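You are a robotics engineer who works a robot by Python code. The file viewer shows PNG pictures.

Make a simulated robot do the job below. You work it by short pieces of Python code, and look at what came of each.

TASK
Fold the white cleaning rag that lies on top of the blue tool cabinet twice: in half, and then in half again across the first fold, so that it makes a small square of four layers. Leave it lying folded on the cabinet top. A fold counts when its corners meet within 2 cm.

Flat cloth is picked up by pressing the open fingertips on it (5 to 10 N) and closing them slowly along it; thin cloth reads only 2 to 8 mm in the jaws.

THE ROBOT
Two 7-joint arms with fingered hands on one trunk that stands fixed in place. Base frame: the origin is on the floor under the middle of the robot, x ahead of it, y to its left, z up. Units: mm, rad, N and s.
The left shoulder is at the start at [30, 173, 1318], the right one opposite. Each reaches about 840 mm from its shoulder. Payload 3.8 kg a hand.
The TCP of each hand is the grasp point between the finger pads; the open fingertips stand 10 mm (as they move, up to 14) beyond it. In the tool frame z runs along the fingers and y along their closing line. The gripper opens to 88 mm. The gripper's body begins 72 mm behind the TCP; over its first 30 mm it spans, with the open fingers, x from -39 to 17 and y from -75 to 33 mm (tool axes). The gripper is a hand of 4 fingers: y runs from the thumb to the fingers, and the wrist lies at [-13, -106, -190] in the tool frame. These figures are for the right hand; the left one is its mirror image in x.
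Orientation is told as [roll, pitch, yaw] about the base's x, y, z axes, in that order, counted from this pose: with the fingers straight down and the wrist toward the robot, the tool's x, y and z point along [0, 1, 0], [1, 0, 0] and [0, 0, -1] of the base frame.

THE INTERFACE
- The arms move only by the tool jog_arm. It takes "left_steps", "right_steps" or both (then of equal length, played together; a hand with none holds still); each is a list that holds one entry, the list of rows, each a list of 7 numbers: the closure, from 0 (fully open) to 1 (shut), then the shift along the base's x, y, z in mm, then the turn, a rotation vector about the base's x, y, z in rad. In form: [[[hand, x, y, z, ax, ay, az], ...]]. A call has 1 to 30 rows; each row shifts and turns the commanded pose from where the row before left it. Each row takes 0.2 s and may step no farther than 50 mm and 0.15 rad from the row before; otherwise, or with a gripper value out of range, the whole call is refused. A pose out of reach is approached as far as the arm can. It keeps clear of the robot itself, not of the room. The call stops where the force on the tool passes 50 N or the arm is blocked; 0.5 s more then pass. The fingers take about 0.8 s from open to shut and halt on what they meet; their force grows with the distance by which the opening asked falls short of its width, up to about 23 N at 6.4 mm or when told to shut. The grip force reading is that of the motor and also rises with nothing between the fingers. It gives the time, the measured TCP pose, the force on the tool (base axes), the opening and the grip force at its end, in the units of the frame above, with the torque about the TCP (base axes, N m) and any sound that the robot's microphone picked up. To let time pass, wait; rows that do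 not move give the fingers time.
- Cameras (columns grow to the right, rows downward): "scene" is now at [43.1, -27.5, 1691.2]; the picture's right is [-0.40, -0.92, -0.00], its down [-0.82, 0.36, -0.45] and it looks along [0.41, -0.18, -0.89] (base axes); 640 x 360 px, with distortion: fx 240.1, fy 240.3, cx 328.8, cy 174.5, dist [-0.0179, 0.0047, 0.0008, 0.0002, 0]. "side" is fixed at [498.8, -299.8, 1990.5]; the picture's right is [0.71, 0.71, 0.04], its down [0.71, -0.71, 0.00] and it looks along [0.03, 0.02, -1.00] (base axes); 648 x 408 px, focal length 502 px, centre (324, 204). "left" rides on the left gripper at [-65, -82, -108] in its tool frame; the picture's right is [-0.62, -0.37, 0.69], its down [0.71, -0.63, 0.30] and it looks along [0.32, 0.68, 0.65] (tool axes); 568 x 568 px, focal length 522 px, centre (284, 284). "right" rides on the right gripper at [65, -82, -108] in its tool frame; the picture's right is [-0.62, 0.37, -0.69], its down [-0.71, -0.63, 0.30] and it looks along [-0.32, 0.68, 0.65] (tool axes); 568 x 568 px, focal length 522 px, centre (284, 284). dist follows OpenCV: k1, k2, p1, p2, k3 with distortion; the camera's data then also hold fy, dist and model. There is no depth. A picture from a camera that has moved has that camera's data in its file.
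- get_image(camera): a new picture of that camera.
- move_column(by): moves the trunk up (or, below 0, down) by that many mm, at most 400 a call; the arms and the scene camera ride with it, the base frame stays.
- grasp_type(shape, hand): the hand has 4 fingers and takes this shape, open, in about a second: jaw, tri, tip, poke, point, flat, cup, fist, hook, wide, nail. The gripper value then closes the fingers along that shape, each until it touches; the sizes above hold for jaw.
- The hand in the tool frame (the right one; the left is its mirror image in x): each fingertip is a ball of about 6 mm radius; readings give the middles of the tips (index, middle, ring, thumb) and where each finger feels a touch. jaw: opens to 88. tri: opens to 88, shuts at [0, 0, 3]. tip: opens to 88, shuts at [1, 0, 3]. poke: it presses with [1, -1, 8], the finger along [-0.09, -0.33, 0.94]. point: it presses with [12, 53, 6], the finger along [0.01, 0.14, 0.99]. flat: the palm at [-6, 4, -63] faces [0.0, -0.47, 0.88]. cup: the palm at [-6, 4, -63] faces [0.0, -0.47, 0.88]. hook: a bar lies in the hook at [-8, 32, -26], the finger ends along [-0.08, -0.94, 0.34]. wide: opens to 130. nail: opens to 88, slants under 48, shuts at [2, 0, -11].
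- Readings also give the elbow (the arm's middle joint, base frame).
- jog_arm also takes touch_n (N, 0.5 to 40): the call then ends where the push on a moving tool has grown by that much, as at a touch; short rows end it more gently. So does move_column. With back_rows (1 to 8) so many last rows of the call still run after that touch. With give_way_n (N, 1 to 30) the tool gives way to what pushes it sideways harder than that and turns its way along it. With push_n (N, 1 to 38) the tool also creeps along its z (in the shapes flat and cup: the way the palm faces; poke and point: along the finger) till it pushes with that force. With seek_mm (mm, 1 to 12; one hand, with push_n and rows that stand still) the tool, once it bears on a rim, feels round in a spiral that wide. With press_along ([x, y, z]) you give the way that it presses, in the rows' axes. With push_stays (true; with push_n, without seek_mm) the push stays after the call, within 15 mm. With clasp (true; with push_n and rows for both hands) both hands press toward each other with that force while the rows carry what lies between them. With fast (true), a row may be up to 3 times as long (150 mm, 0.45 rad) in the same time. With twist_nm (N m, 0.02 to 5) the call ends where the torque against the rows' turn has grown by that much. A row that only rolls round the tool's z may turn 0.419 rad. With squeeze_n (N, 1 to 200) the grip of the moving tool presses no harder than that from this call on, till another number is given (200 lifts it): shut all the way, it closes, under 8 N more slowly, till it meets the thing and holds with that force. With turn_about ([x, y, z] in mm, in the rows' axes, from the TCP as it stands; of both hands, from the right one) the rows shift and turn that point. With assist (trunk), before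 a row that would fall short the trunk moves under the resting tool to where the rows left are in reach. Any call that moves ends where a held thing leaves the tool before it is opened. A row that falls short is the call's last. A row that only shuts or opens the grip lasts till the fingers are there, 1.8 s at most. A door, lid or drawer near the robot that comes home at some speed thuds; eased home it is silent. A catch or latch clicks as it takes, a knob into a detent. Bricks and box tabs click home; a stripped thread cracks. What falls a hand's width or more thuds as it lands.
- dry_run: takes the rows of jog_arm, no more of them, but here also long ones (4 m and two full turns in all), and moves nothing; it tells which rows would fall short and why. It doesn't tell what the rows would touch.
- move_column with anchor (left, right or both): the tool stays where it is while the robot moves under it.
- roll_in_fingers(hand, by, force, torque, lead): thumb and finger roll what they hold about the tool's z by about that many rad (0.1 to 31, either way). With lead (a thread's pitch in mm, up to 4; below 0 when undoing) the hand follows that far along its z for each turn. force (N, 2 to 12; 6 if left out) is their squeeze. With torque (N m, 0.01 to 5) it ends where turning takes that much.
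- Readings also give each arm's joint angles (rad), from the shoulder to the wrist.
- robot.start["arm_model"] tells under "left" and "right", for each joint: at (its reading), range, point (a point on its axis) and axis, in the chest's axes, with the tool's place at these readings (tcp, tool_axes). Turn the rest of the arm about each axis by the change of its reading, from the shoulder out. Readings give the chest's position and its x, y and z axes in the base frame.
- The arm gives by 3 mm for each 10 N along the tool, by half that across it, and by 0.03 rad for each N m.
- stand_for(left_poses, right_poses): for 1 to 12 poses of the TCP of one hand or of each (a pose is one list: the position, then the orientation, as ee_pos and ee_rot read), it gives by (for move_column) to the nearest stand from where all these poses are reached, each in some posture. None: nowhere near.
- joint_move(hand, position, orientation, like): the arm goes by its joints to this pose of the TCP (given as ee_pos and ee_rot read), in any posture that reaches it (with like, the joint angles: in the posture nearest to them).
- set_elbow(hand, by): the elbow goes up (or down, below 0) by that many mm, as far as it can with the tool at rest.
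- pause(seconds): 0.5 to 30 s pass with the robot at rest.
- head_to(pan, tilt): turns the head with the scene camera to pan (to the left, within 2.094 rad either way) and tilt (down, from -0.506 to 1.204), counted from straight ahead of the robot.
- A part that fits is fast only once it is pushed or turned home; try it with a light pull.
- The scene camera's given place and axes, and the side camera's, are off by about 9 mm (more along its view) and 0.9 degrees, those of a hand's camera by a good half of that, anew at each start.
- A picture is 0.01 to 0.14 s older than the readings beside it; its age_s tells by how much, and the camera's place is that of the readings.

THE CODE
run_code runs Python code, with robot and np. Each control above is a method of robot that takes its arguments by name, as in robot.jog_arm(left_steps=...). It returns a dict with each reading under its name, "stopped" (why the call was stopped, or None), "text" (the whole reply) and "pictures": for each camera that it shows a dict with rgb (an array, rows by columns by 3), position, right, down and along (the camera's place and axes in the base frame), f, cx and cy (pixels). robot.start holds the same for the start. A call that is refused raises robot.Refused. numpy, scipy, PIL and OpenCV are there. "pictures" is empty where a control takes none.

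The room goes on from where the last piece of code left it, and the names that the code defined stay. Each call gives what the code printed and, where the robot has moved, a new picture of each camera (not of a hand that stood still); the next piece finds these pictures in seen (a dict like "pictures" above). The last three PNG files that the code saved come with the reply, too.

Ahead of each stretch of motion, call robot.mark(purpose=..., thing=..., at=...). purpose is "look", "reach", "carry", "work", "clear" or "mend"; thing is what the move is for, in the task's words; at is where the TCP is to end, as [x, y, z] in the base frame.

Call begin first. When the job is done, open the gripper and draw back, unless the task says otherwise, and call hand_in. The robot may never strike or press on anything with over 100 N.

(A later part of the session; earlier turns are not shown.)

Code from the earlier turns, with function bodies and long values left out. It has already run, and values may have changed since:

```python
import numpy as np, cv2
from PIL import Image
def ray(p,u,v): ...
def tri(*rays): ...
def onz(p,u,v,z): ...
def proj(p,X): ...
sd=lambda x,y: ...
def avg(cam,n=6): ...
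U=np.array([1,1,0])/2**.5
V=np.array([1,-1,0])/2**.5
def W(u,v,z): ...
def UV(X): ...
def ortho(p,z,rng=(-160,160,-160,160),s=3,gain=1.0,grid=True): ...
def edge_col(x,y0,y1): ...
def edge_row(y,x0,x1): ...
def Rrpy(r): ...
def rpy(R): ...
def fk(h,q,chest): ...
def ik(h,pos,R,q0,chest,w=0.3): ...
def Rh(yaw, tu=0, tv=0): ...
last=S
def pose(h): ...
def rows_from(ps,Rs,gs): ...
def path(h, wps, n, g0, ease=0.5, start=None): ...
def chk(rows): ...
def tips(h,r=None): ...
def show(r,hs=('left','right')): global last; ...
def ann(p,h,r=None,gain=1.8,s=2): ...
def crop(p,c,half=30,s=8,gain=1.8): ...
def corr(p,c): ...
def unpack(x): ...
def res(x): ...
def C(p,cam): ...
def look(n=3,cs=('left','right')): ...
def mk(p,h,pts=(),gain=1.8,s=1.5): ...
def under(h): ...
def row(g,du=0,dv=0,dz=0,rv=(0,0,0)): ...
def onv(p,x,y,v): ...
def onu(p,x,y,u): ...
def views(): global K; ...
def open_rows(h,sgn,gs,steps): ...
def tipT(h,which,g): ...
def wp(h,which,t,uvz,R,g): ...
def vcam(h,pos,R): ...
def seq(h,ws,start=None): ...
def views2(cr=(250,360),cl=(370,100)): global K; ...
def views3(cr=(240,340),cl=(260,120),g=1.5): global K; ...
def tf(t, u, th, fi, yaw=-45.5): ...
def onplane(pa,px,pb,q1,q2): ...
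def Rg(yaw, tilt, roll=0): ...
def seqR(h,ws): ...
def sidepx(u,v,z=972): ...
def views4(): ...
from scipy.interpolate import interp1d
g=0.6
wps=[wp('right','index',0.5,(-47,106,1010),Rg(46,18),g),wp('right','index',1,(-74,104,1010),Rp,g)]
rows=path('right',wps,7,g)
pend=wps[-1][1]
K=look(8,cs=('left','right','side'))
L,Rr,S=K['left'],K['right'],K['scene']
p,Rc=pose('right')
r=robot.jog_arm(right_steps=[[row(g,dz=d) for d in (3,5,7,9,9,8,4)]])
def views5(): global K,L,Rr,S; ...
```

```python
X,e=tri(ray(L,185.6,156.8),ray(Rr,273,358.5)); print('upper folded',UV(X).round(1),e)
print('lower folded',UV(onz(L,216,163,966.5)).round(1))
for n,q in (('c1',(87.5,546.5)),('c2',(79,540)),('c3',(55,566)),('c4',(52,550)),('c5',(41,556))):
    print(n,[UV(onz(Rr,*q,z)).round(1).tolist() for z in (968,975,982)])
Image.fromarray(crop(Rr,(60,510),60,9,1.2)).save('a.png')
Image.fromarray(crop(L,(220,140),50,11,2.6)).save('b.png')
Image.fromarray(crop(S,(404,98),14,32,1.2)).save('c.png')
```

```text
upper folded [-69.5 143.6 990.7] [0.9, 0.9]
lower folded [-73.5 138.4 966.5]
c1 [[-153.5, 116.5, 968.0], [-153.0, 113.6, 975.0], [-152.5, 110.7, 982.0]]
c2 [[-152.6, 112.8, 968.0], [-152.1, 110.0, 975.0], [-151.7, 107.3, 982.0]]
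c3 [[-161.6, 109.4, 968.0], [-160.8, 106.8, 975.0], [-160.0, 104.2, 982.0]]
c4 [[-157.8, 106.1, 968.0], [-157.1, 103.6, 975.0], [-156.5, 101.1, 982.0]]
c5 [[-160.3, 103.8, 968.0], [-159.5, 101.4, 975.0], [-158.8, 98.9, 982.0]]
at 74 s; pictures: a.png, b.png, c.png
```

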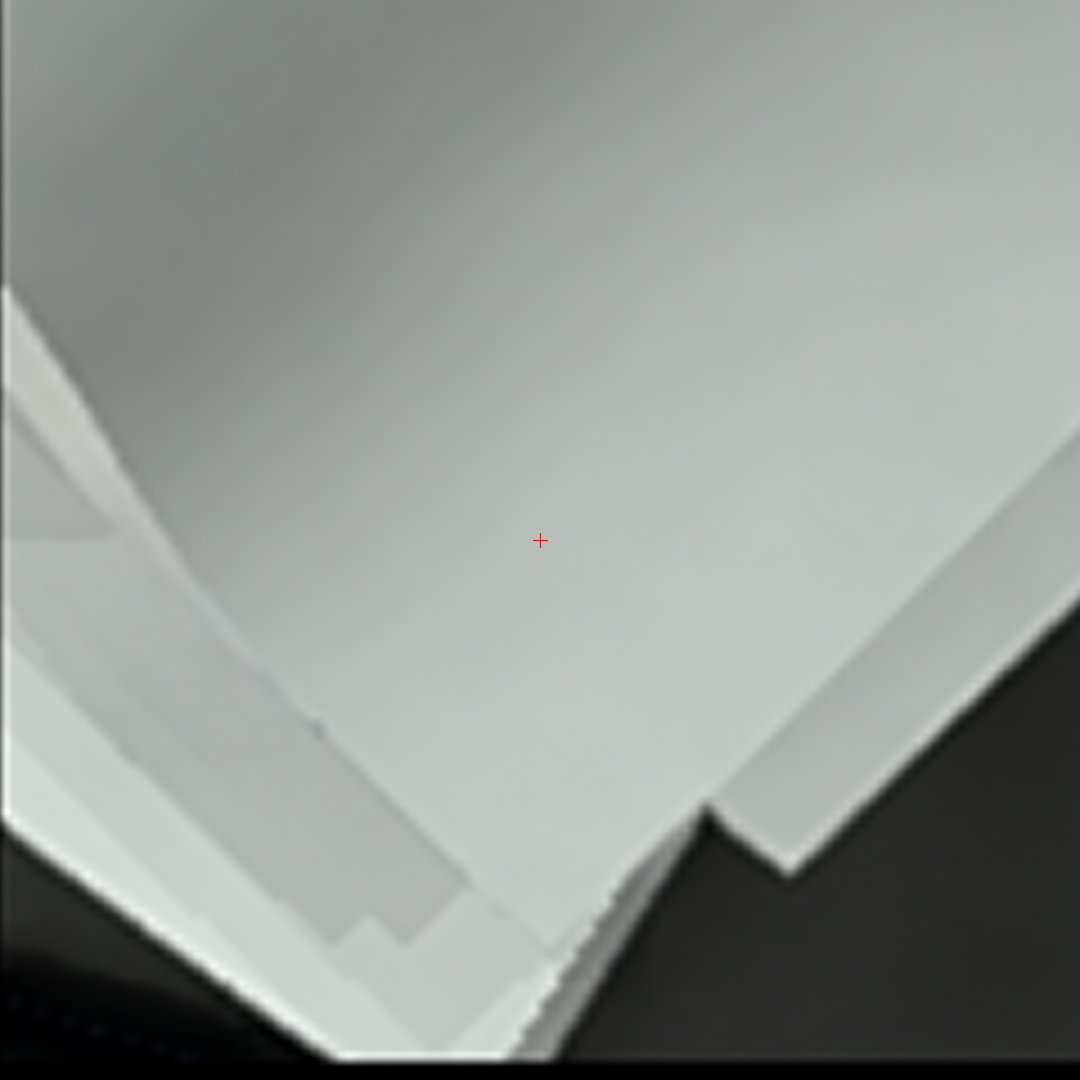

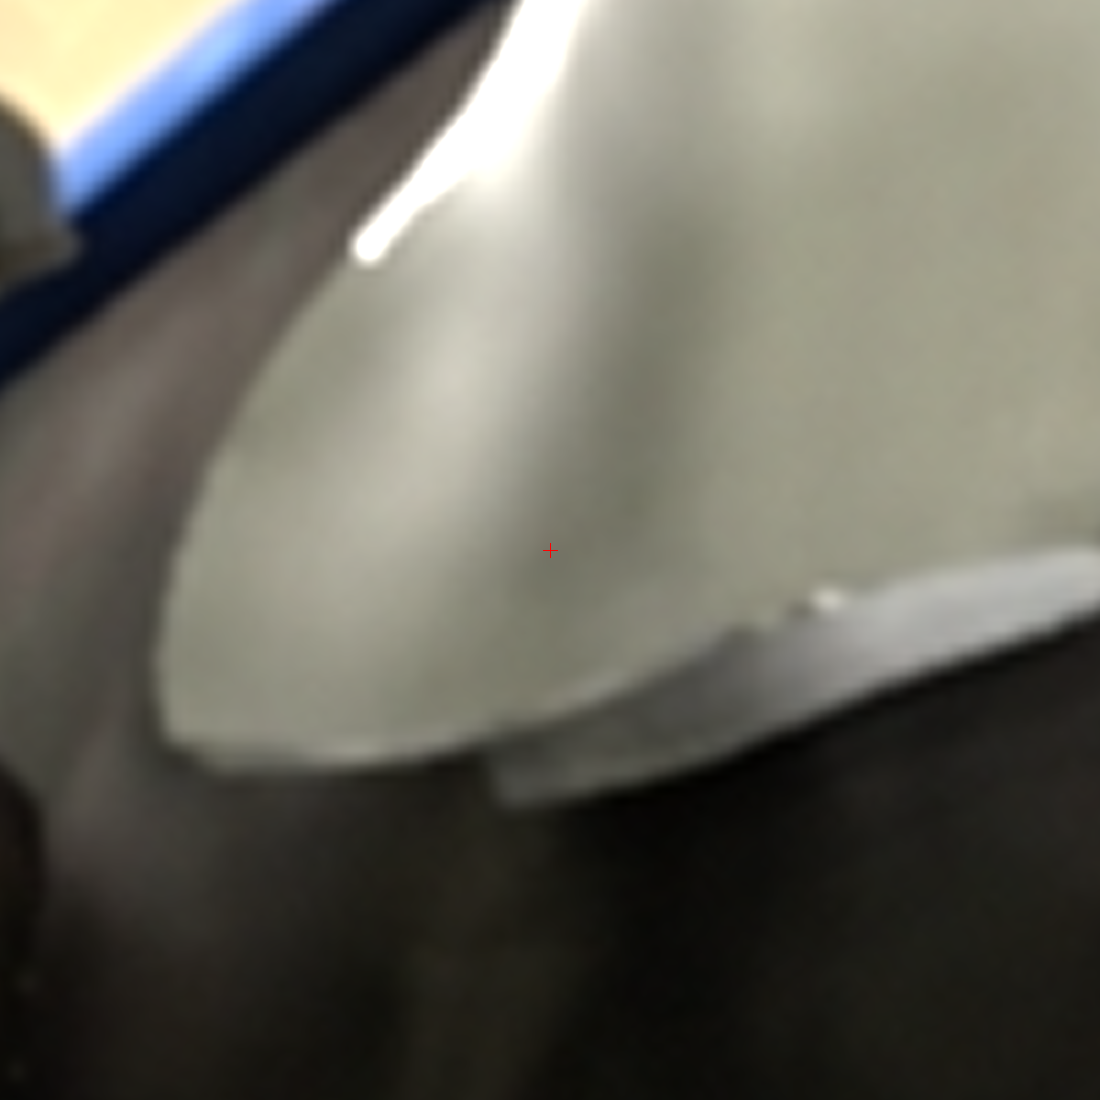

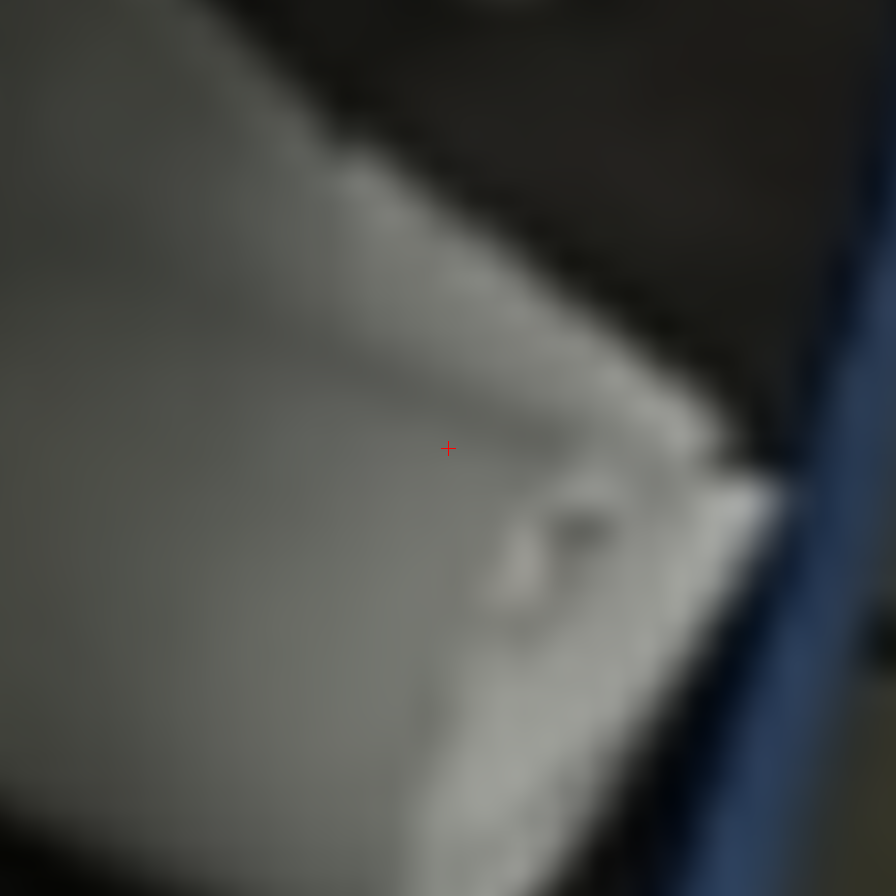

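```python
Sd=K['side']
edge=np.array([(-143,25),(-143.5,35),(-145,50),(-146,62),(-148,72),(-151,84),(-154,95),(-157,103)])
EE=interp1d(np.arange(len(edge)),edge,axis=0)(np.linspace(0,len(edge)-1,150))
def srays(e): 
    o=Sd['position']; d=W(e[0],e[1],975)-o; return o,d/np.linalg.norm(d)
for q in np.array([(838,100),(800,58),(740,35),(660,28),(580,40),(520,65),(487,105)])/5+np.array([140,-5]):
    best=min((sum(tri(ray(L,*q),srays(e))[1]),i) for i,e in enumerate(EE))
    X,e=tri(ray(L,*q),srays(EE[best[1]])); print(q,UV(X).round(1),e)
# crease edge profile
Rpx=np.array([(180,360),(230,372),(280,405),(330,450),(380,520),(430,585),(490,655),(546,717)])/2
RP=interp1d(np.arange(len(Rpx)),Rpx,axis=0)(np.linspace(0,len(Rpx)-1,200))
for q in np.array([(170,745),(230,768),(350,765),(480,745),(600,695),(730,632),(880,588),(1070,548)])/11+np.array([170,90]):
    best=min((sum(tri(ray(L,*q),ray(Rr,*x))[1]),i) for i,x in enumerate(RP))
    X,e=tri(ray(L,*q),ray(Rr,*RP[best[1]])); print(q.round(1),UV(X).round(1),e)
# far edge (top layer) profile
Rpx=np.array([(273,358.5),(250,385),(228,405),(166,452),(120,497),(78,540),(61,555)])
RP=interp1d(np.arange(len(Rpx)),Rpx,axis=0)(np.linspace(0,len(Rpx)-1,200))
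for q in np.array([(158,680),(175,560),(215,450),(280,335),(355,245),(440,140),(515,10)])/11+np.array([170,90]):
    best=min((sum(tri(ray(L,*q),ray(Rr,*x))[1]),i) for i,x in enumerate(RP))
    X,e=tri(ray(L,*q),ray(Rr,*RP[best[1]])); print('far',q.round(1),UV(X).round(1),e)
```

```text
[307.6  15. ] [-143.    29.6  976.5] [0.0, 0.0]
[300.    6.6] [-141.4   27.4  985.9] [0.0, 0.0]
[288.   2.] [-140.2   29.9  994.8] [0.1, 0.1]
[272.    0.6] [-139.3   36.3 1003.5] [0.1, 0.1]
[256.   3.] [-139.4   46.1 1009.6] [0.1, 0.1]
[244.   8.] [-139.7   55.6 1012.6] [0.0, 0.0]
[237.4  16. ] [-141.6   65.8 1010.7] [0.0, 0.0]
[185.5 157.7] [-69.2 144.1 990.2] [1.1, 1.1]
[190.9 159.8] [-67.9 142.7 986.9] [0.1, 0.1]
[201.8 159.5] [-63.6 129.8 984.7] [0.0, 0.0]
[213.6 157.7] [-58.8 114.1 983.9] [0.0, 0.0]
[224.5 153.2] [-54.2  97.1 985.6] [0.0, 0.0]
[236.4 147.5] [-49.3  79.  988.2] [0.0, 0.0]
[250.  143.5] [-47.3  65.7 986.5] [0.0, 0.0]
[267.3 139.8] [-47.4  53.8 981.3] [0.1, 0.1]
far [184.4 151.8] [-71.2 141.2 994. ] [0.6, 0.6]
far [185.9 140.9] [-77.6 137.1 997. ] [0.0, 0.0]
far [189.5 130.9] [-85.6 134.2 996.8] [0.0, 0.0]
far [195.5 120.5] [-94.5 130.5 995.2] [0.0, 0.0]
far [202.3 112.3] [-102.2  127.1  992.4] [0.0, 0.0]
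far [210.  102.7] [-111.   122.9  989.3] [0.0, 0.0]
far [216.8  90.9] [-120.7  117.9  987.8] [0.0, 0.0]
at 74 s; pictures: none, as the robot has not moved
```

```python
Rp=Rg(29,0); g2=0.44
w1=wp('right','thumb',1,(-129,49,1026),Rp,g2)
rows=path('right',[w1],6,g)
print(chk(rows), UV(w1[1]).round(1), [UV(w1[1]+Rp@tipT('right',n,g2)).round(1) for n in ('index','thumb')])
down=[row(g2,du=0.25,dv=-0.9,dz=-5)]*7+[row(g2,dv=-0.3,dz=-2.5)]*4
d=robot.dry_run(right_steps=[rows+down]); print(d['text'])
if 'every row is in reach' in d['text']:
    robot.mark(purpose='reach',thing='white cleaning rag',at=[float(x) for x in w1[1]])
    r=robot.jog_arm(right_steps=[rows]); show(r,('right',))
    views5()
```

```text
(np.float64(10.2), np.float64(0.038)) [ -99.3   57.5 1028.1] [array([ -68.4,   61.2, 1024.4]), array([-129.,   49., 1026.])]
every row is in reach
right fingertips at the last pose, as now bent (base frame): [[480.0, -409.0, 978.0], [487.0, -422.0, 979.0], [494.0, -433.0, 982.0], [441.0, -436.0, 979.0]]
t 75.7 stopped None
right uvz [-100.3   54.7 1028.4] rot [ 0.   0.1 28.7] F [0.1, 0.2, -0.4] w 47.7 gf 0.1 q [0.724, 0.555, 0.019, 1.655, 0.639, 0.588, -1.789] elb [-269. -181. 1411.]
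   tips [[-70.0, 58.0, 1025.3], [-74.2, 72.2, 1024.8], [-77.0, 85.0, 1027.7], [-130.6, 47.3, 1026.3]]
at 76 s; pictures: scene, right, side, a.png, b.png, c.png
```

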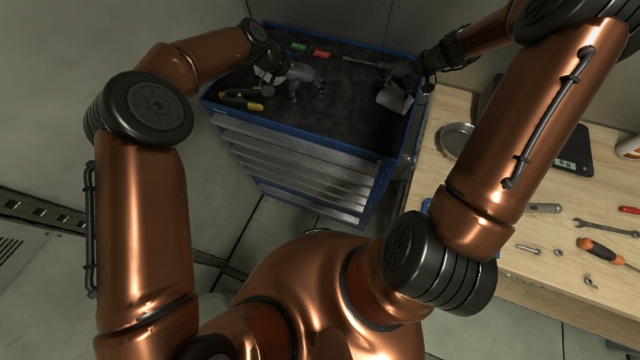

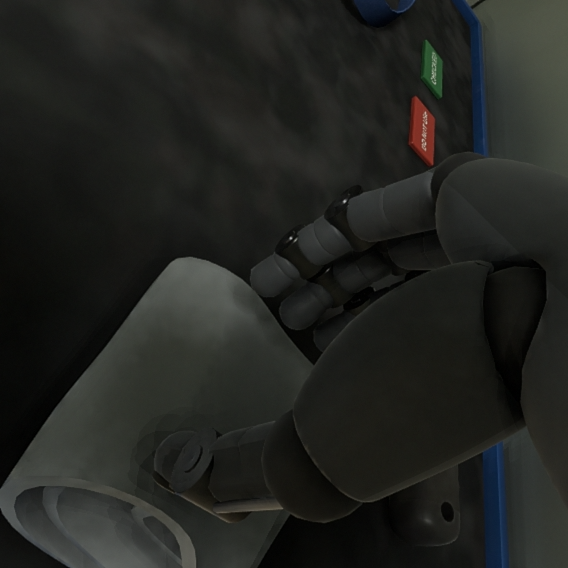

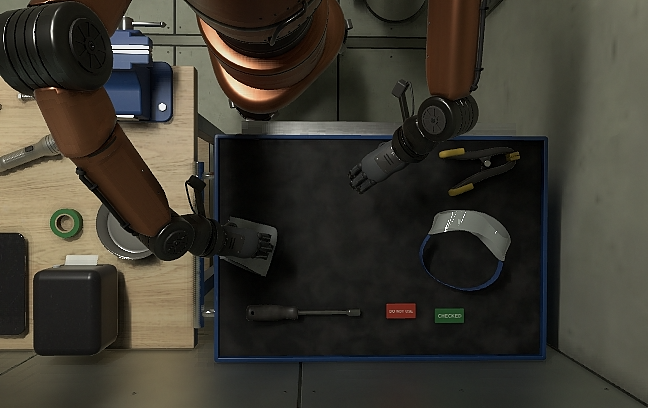

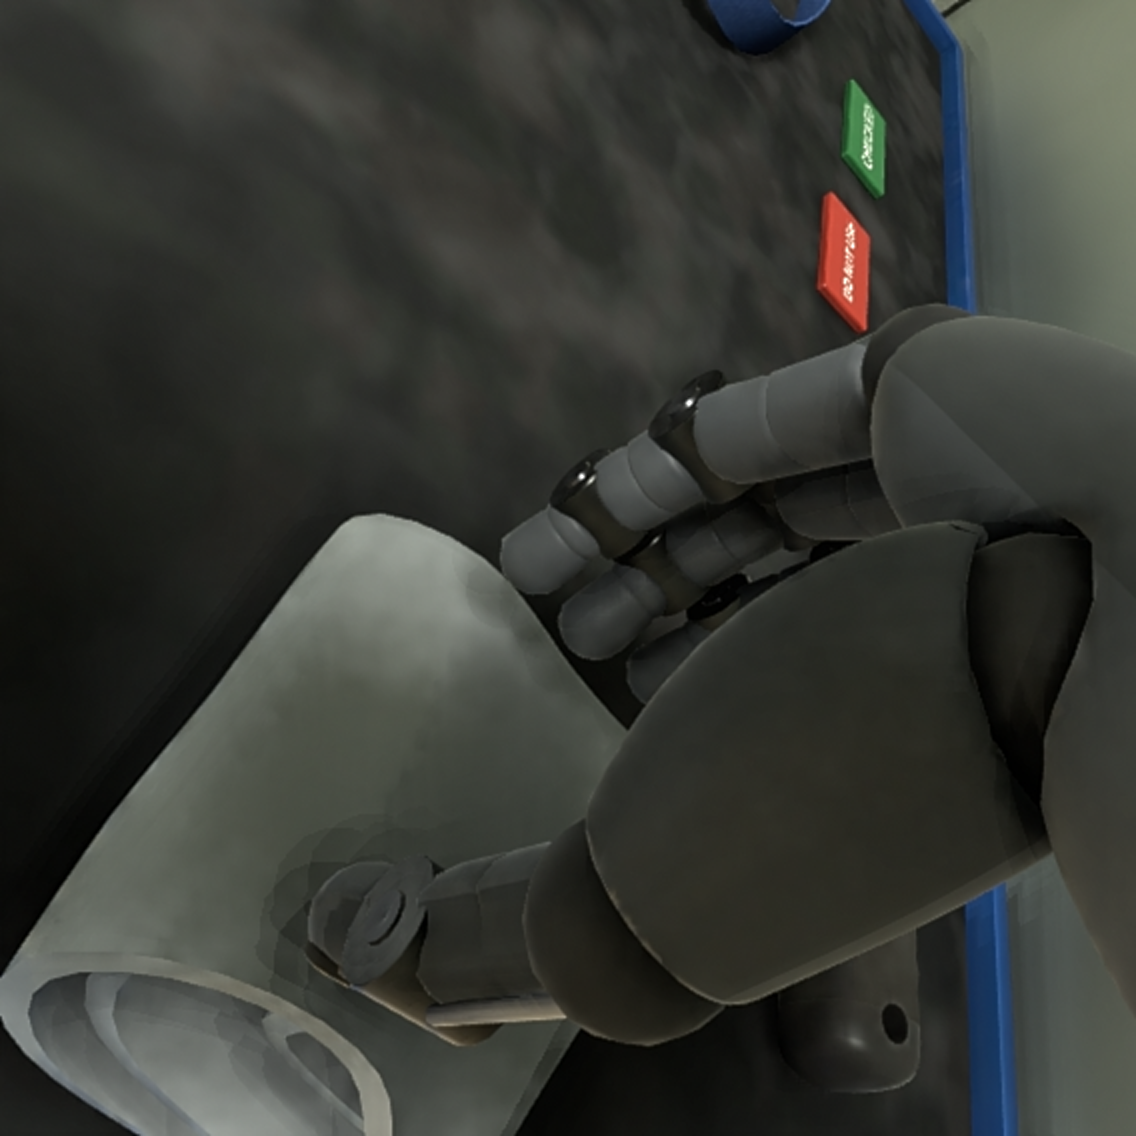

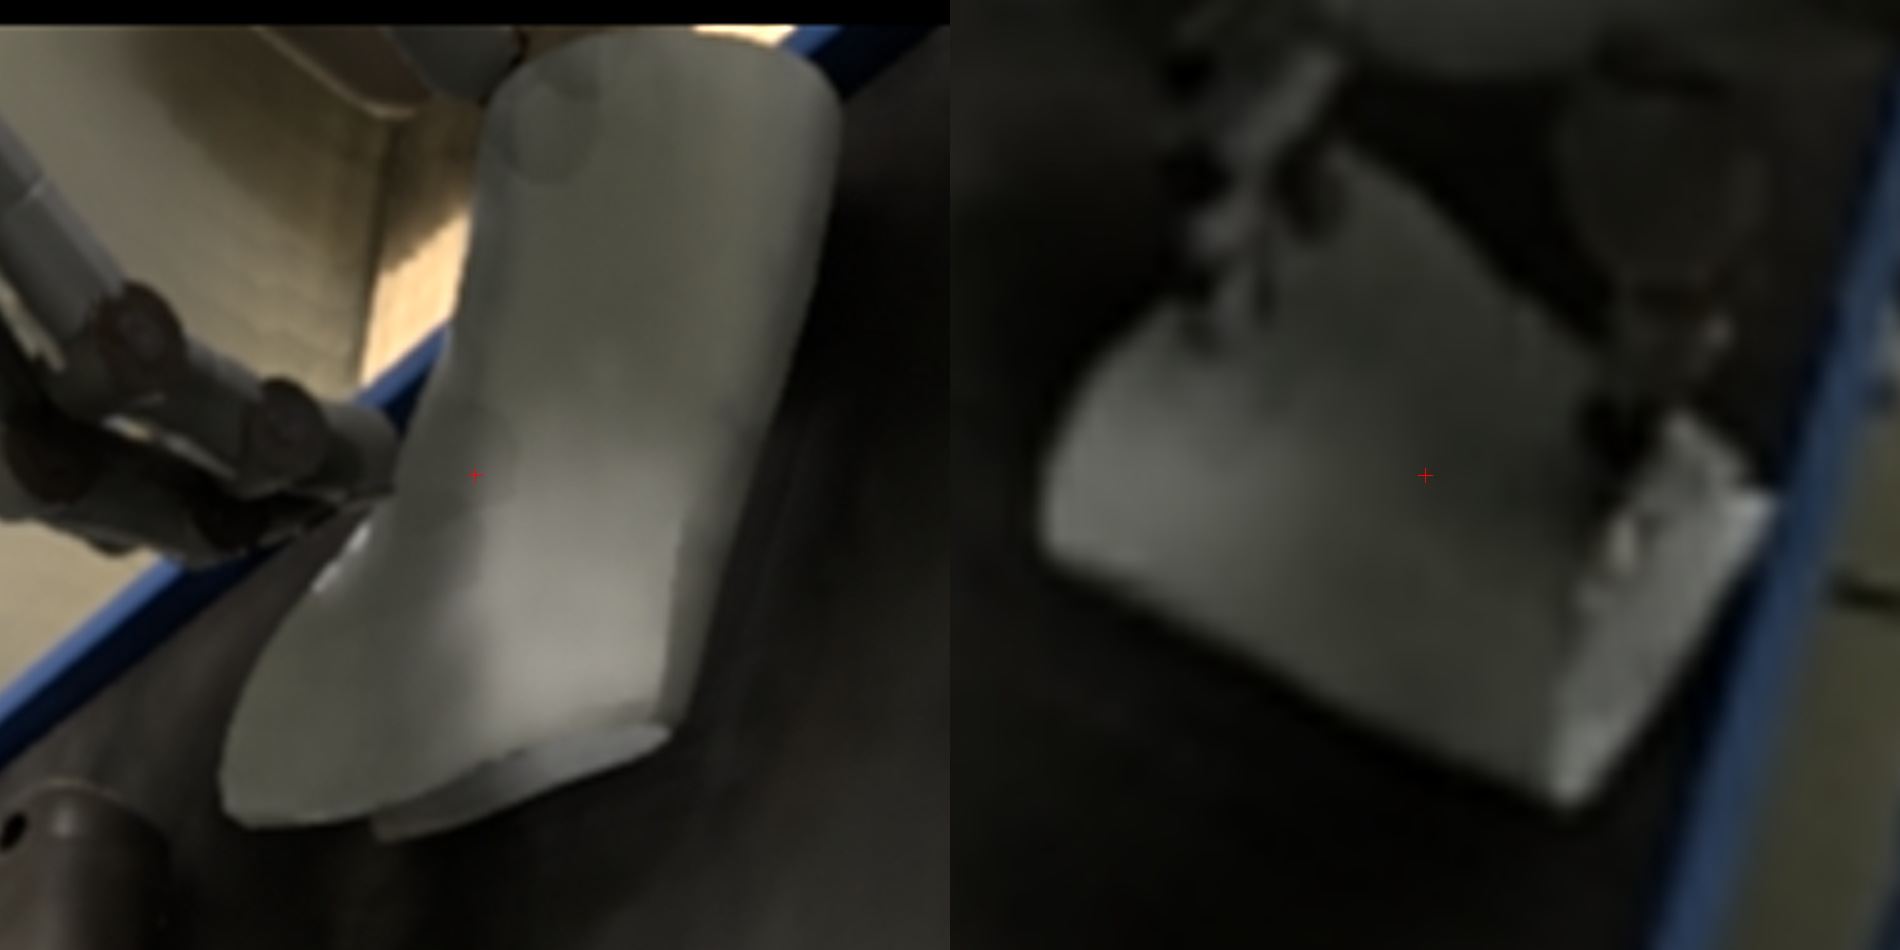

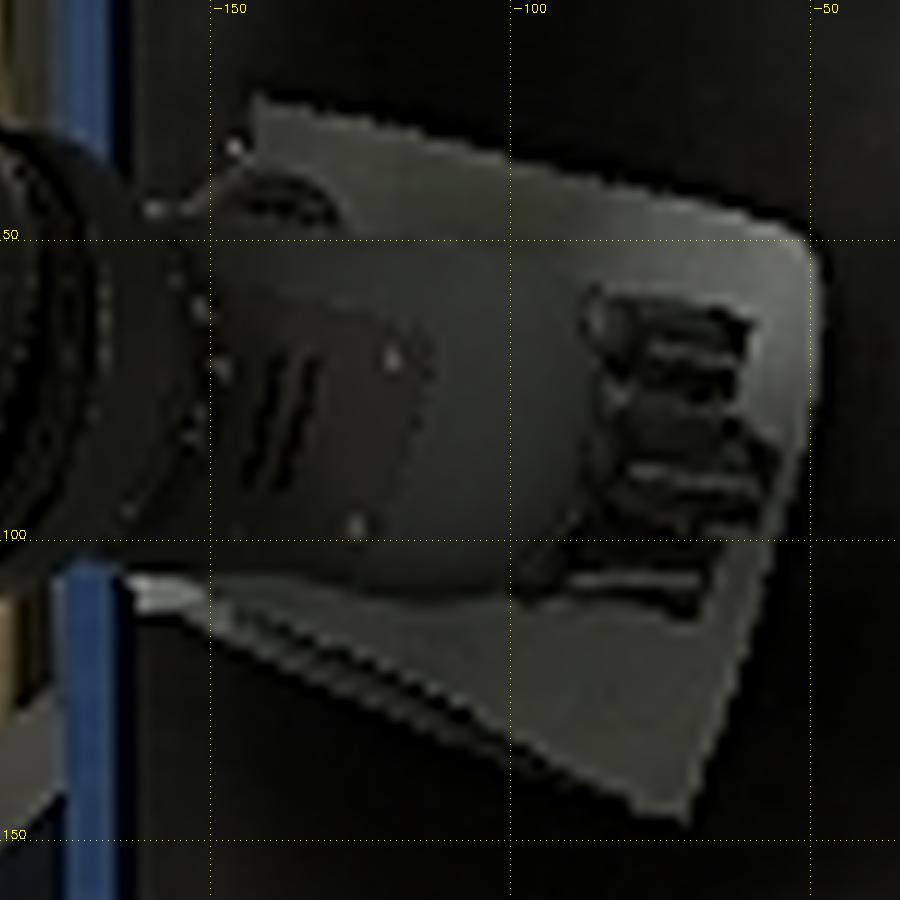

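```python
p,Rc=pose('right')
down=[row(g2,du=0.3,dv=-0.7,dz=-5)]*7+[row(g2,dv=-0.2,dz=-2.5)]*5
e_=p+2*U-6*V+np.array([0,0,-43])
robot.mark(purpose='work',thing='white cleaning rag',at=[float(x) for x in e_])
r=robot.jog_arm(right_steps=[down],touch_n=4); show(r,('right',))
views5()
```

```text
t 78.6 stopped stopped in row 12 (right hand): the force on the tool changed by as much as was asked; the commanded pose now lies on the row's line, as far along as the tool got
right uvz [-99.   51.9 987.9] rot [ 0.   0.1 28.7] F [0.1, 0.0, 1.3] w 48.6 gf 0.1 q [0.784, 0.634, 0.075, 1.665, 0.681, 0.513, -1.88] elb [-275. -163. 1390.]
   tips [[-68.7, 55.1, 984.8], [-71.3, 69.1, 984.0], [-75.7, 82.1, 987.2], [-128.1, 43.2, 986.5]]
at 79 s; pictures: scene, right, side, a.png, b.png, c.png
```

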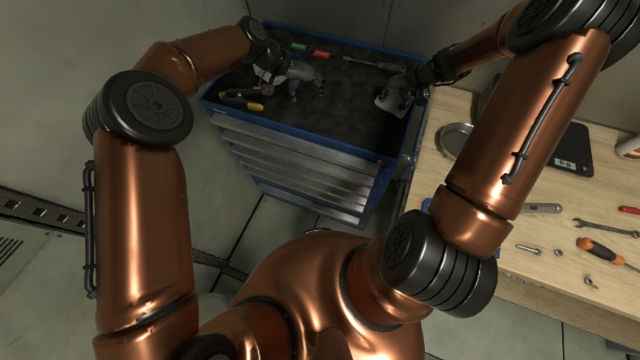

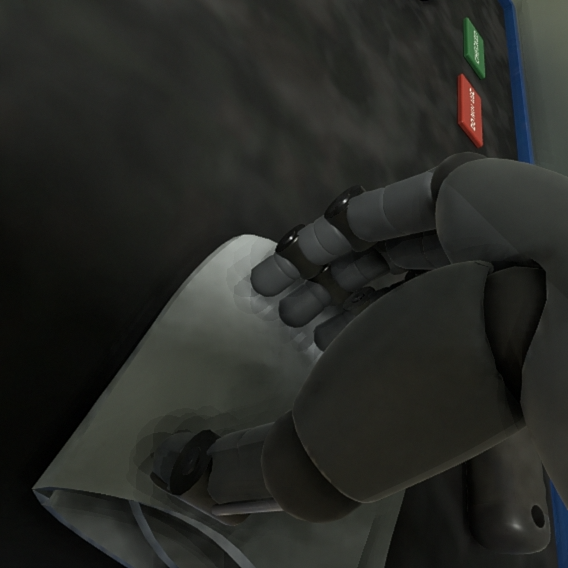

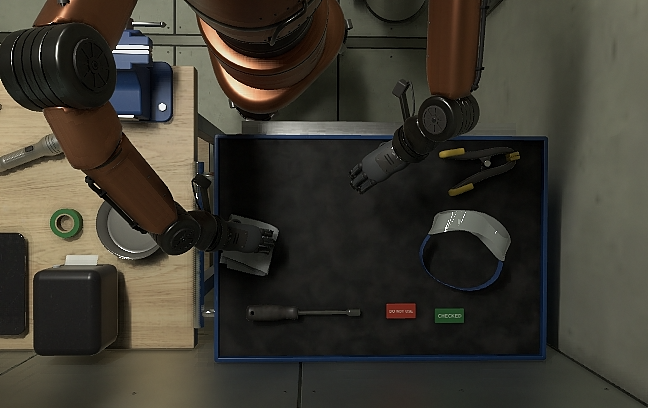

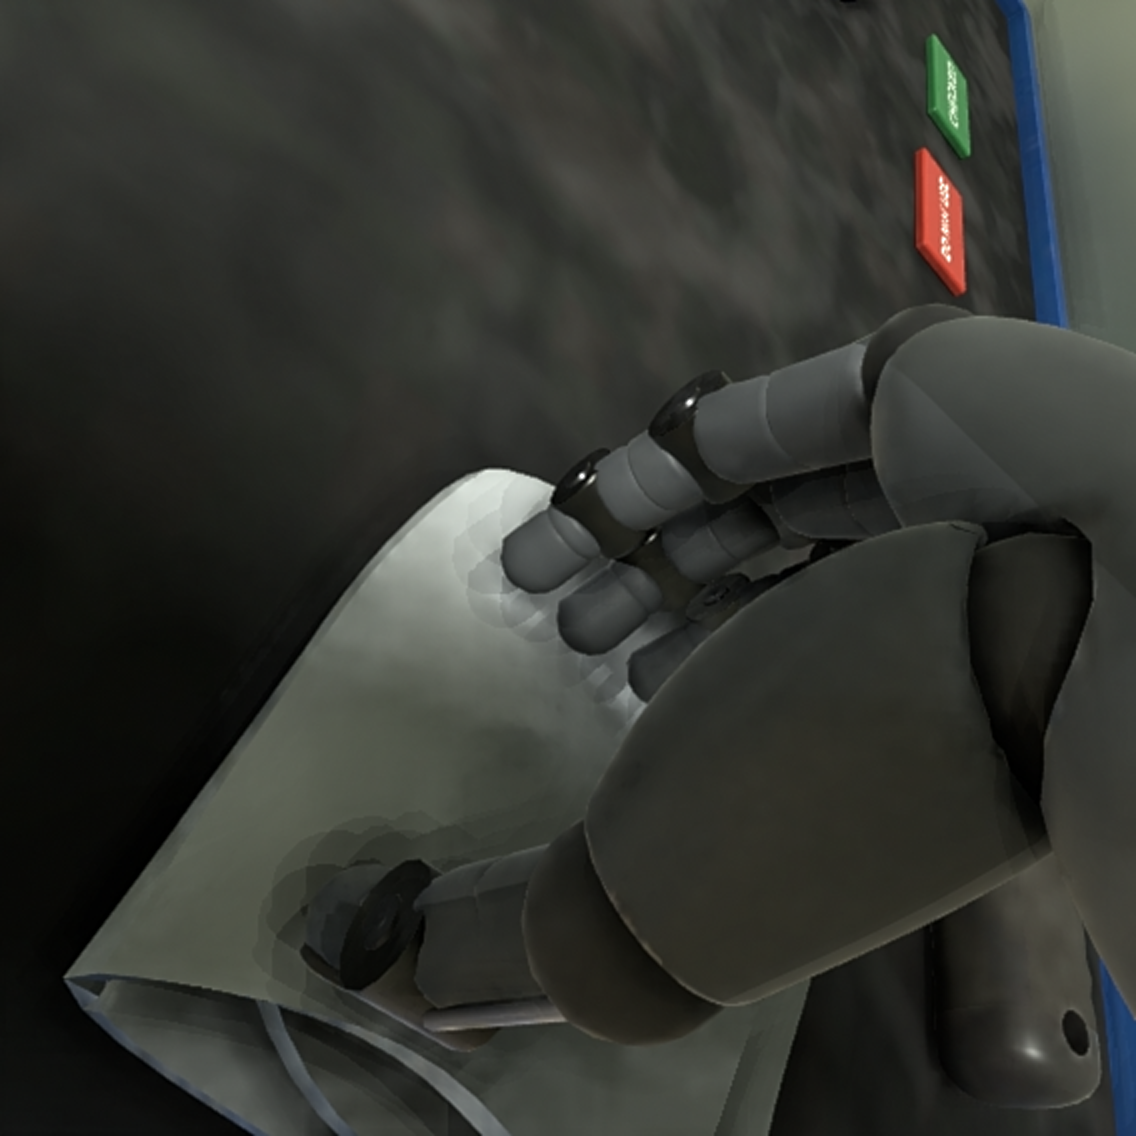

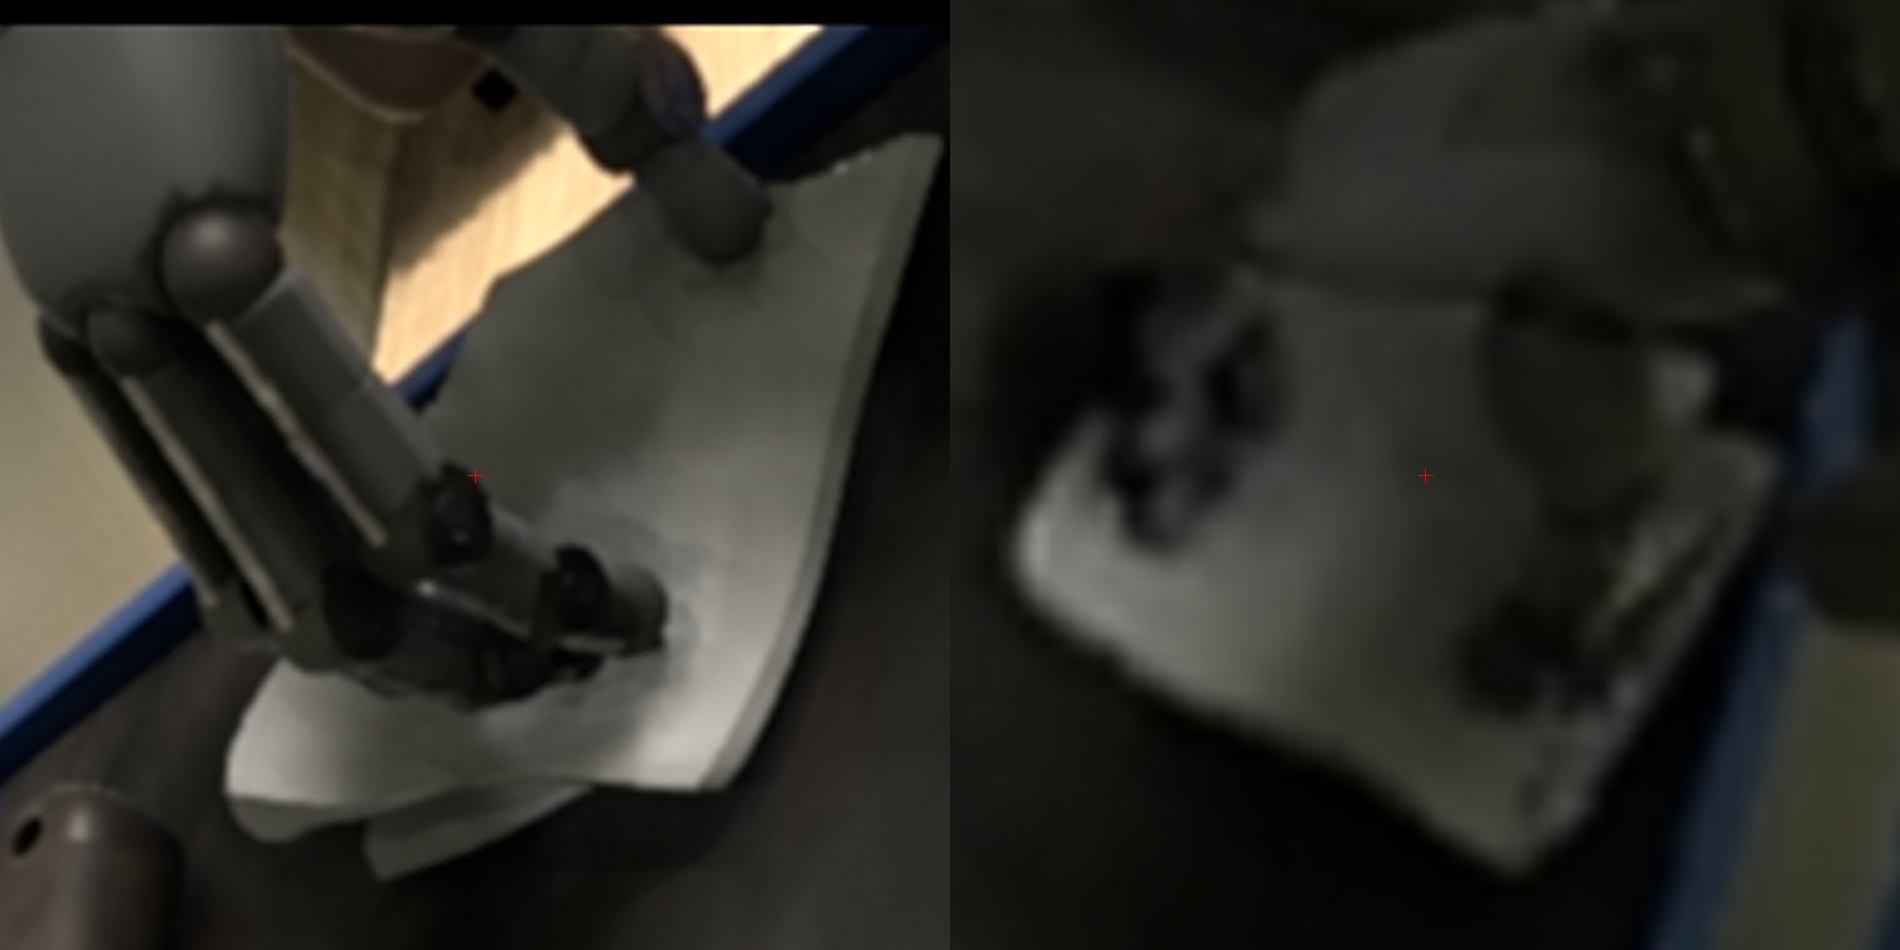

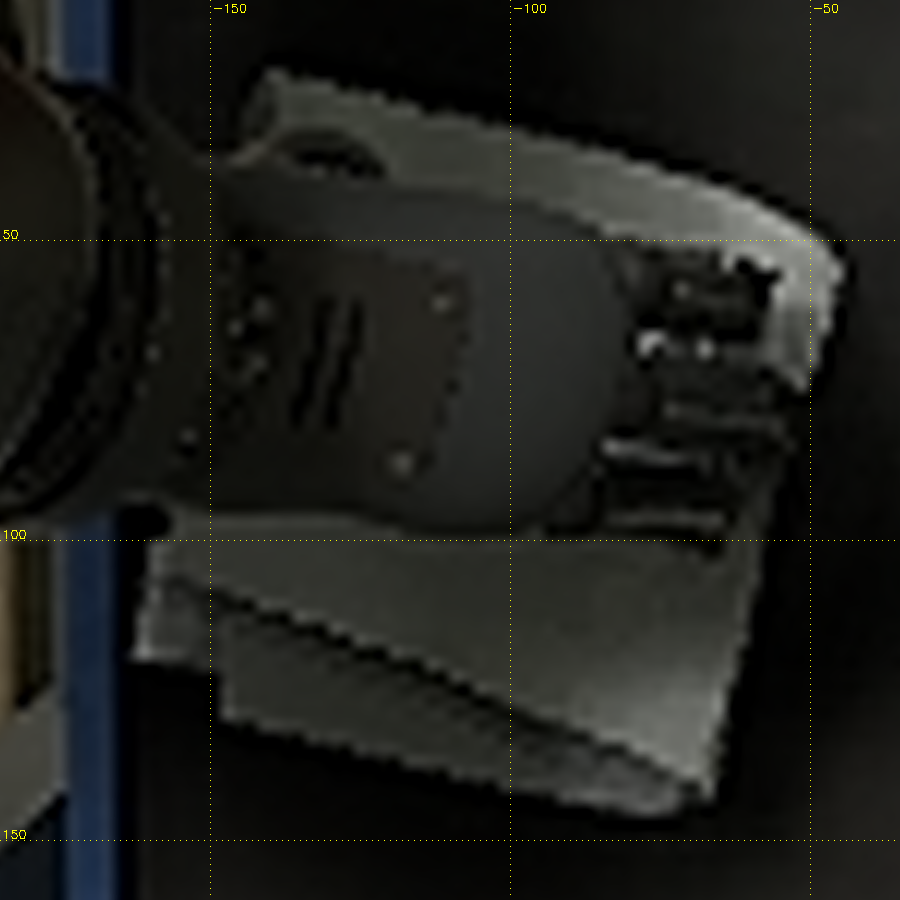

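```python
p,Rc=pose('right')
robot.mark(purpose='clear',thing='white cleaning rag',at=[float(p[0]),float(p[1]),float(p[2]+48)])
r=robot.jog_arm(right_steps=[[row(g2,dz=d) for d in (2,3,4,5,6,7,8,8,5)]]); show(r,('right',))
views5()
```

```text
t 80.9 stopped None
right uvz [ -96.8   52.7 1037.1] rot [ 0.   0.1 28.7] F [0.0, 0.7, 0.0] w 48.2 gf 0.0 q [0.719, 0.536, 0.028, 1.663, 0.62, 0.588, -1.761] elb [-270. -181. 1415.]
   tips [[-66.5, 55.9, 1034.0], [-70.5, 69.9, 1033.2], [-73.6, 82.9, 1036.4], [-125.9, 44.0, 1035.7]]
at 81 s; pictures: scene, right, side, a.png, b.png, c.png
```

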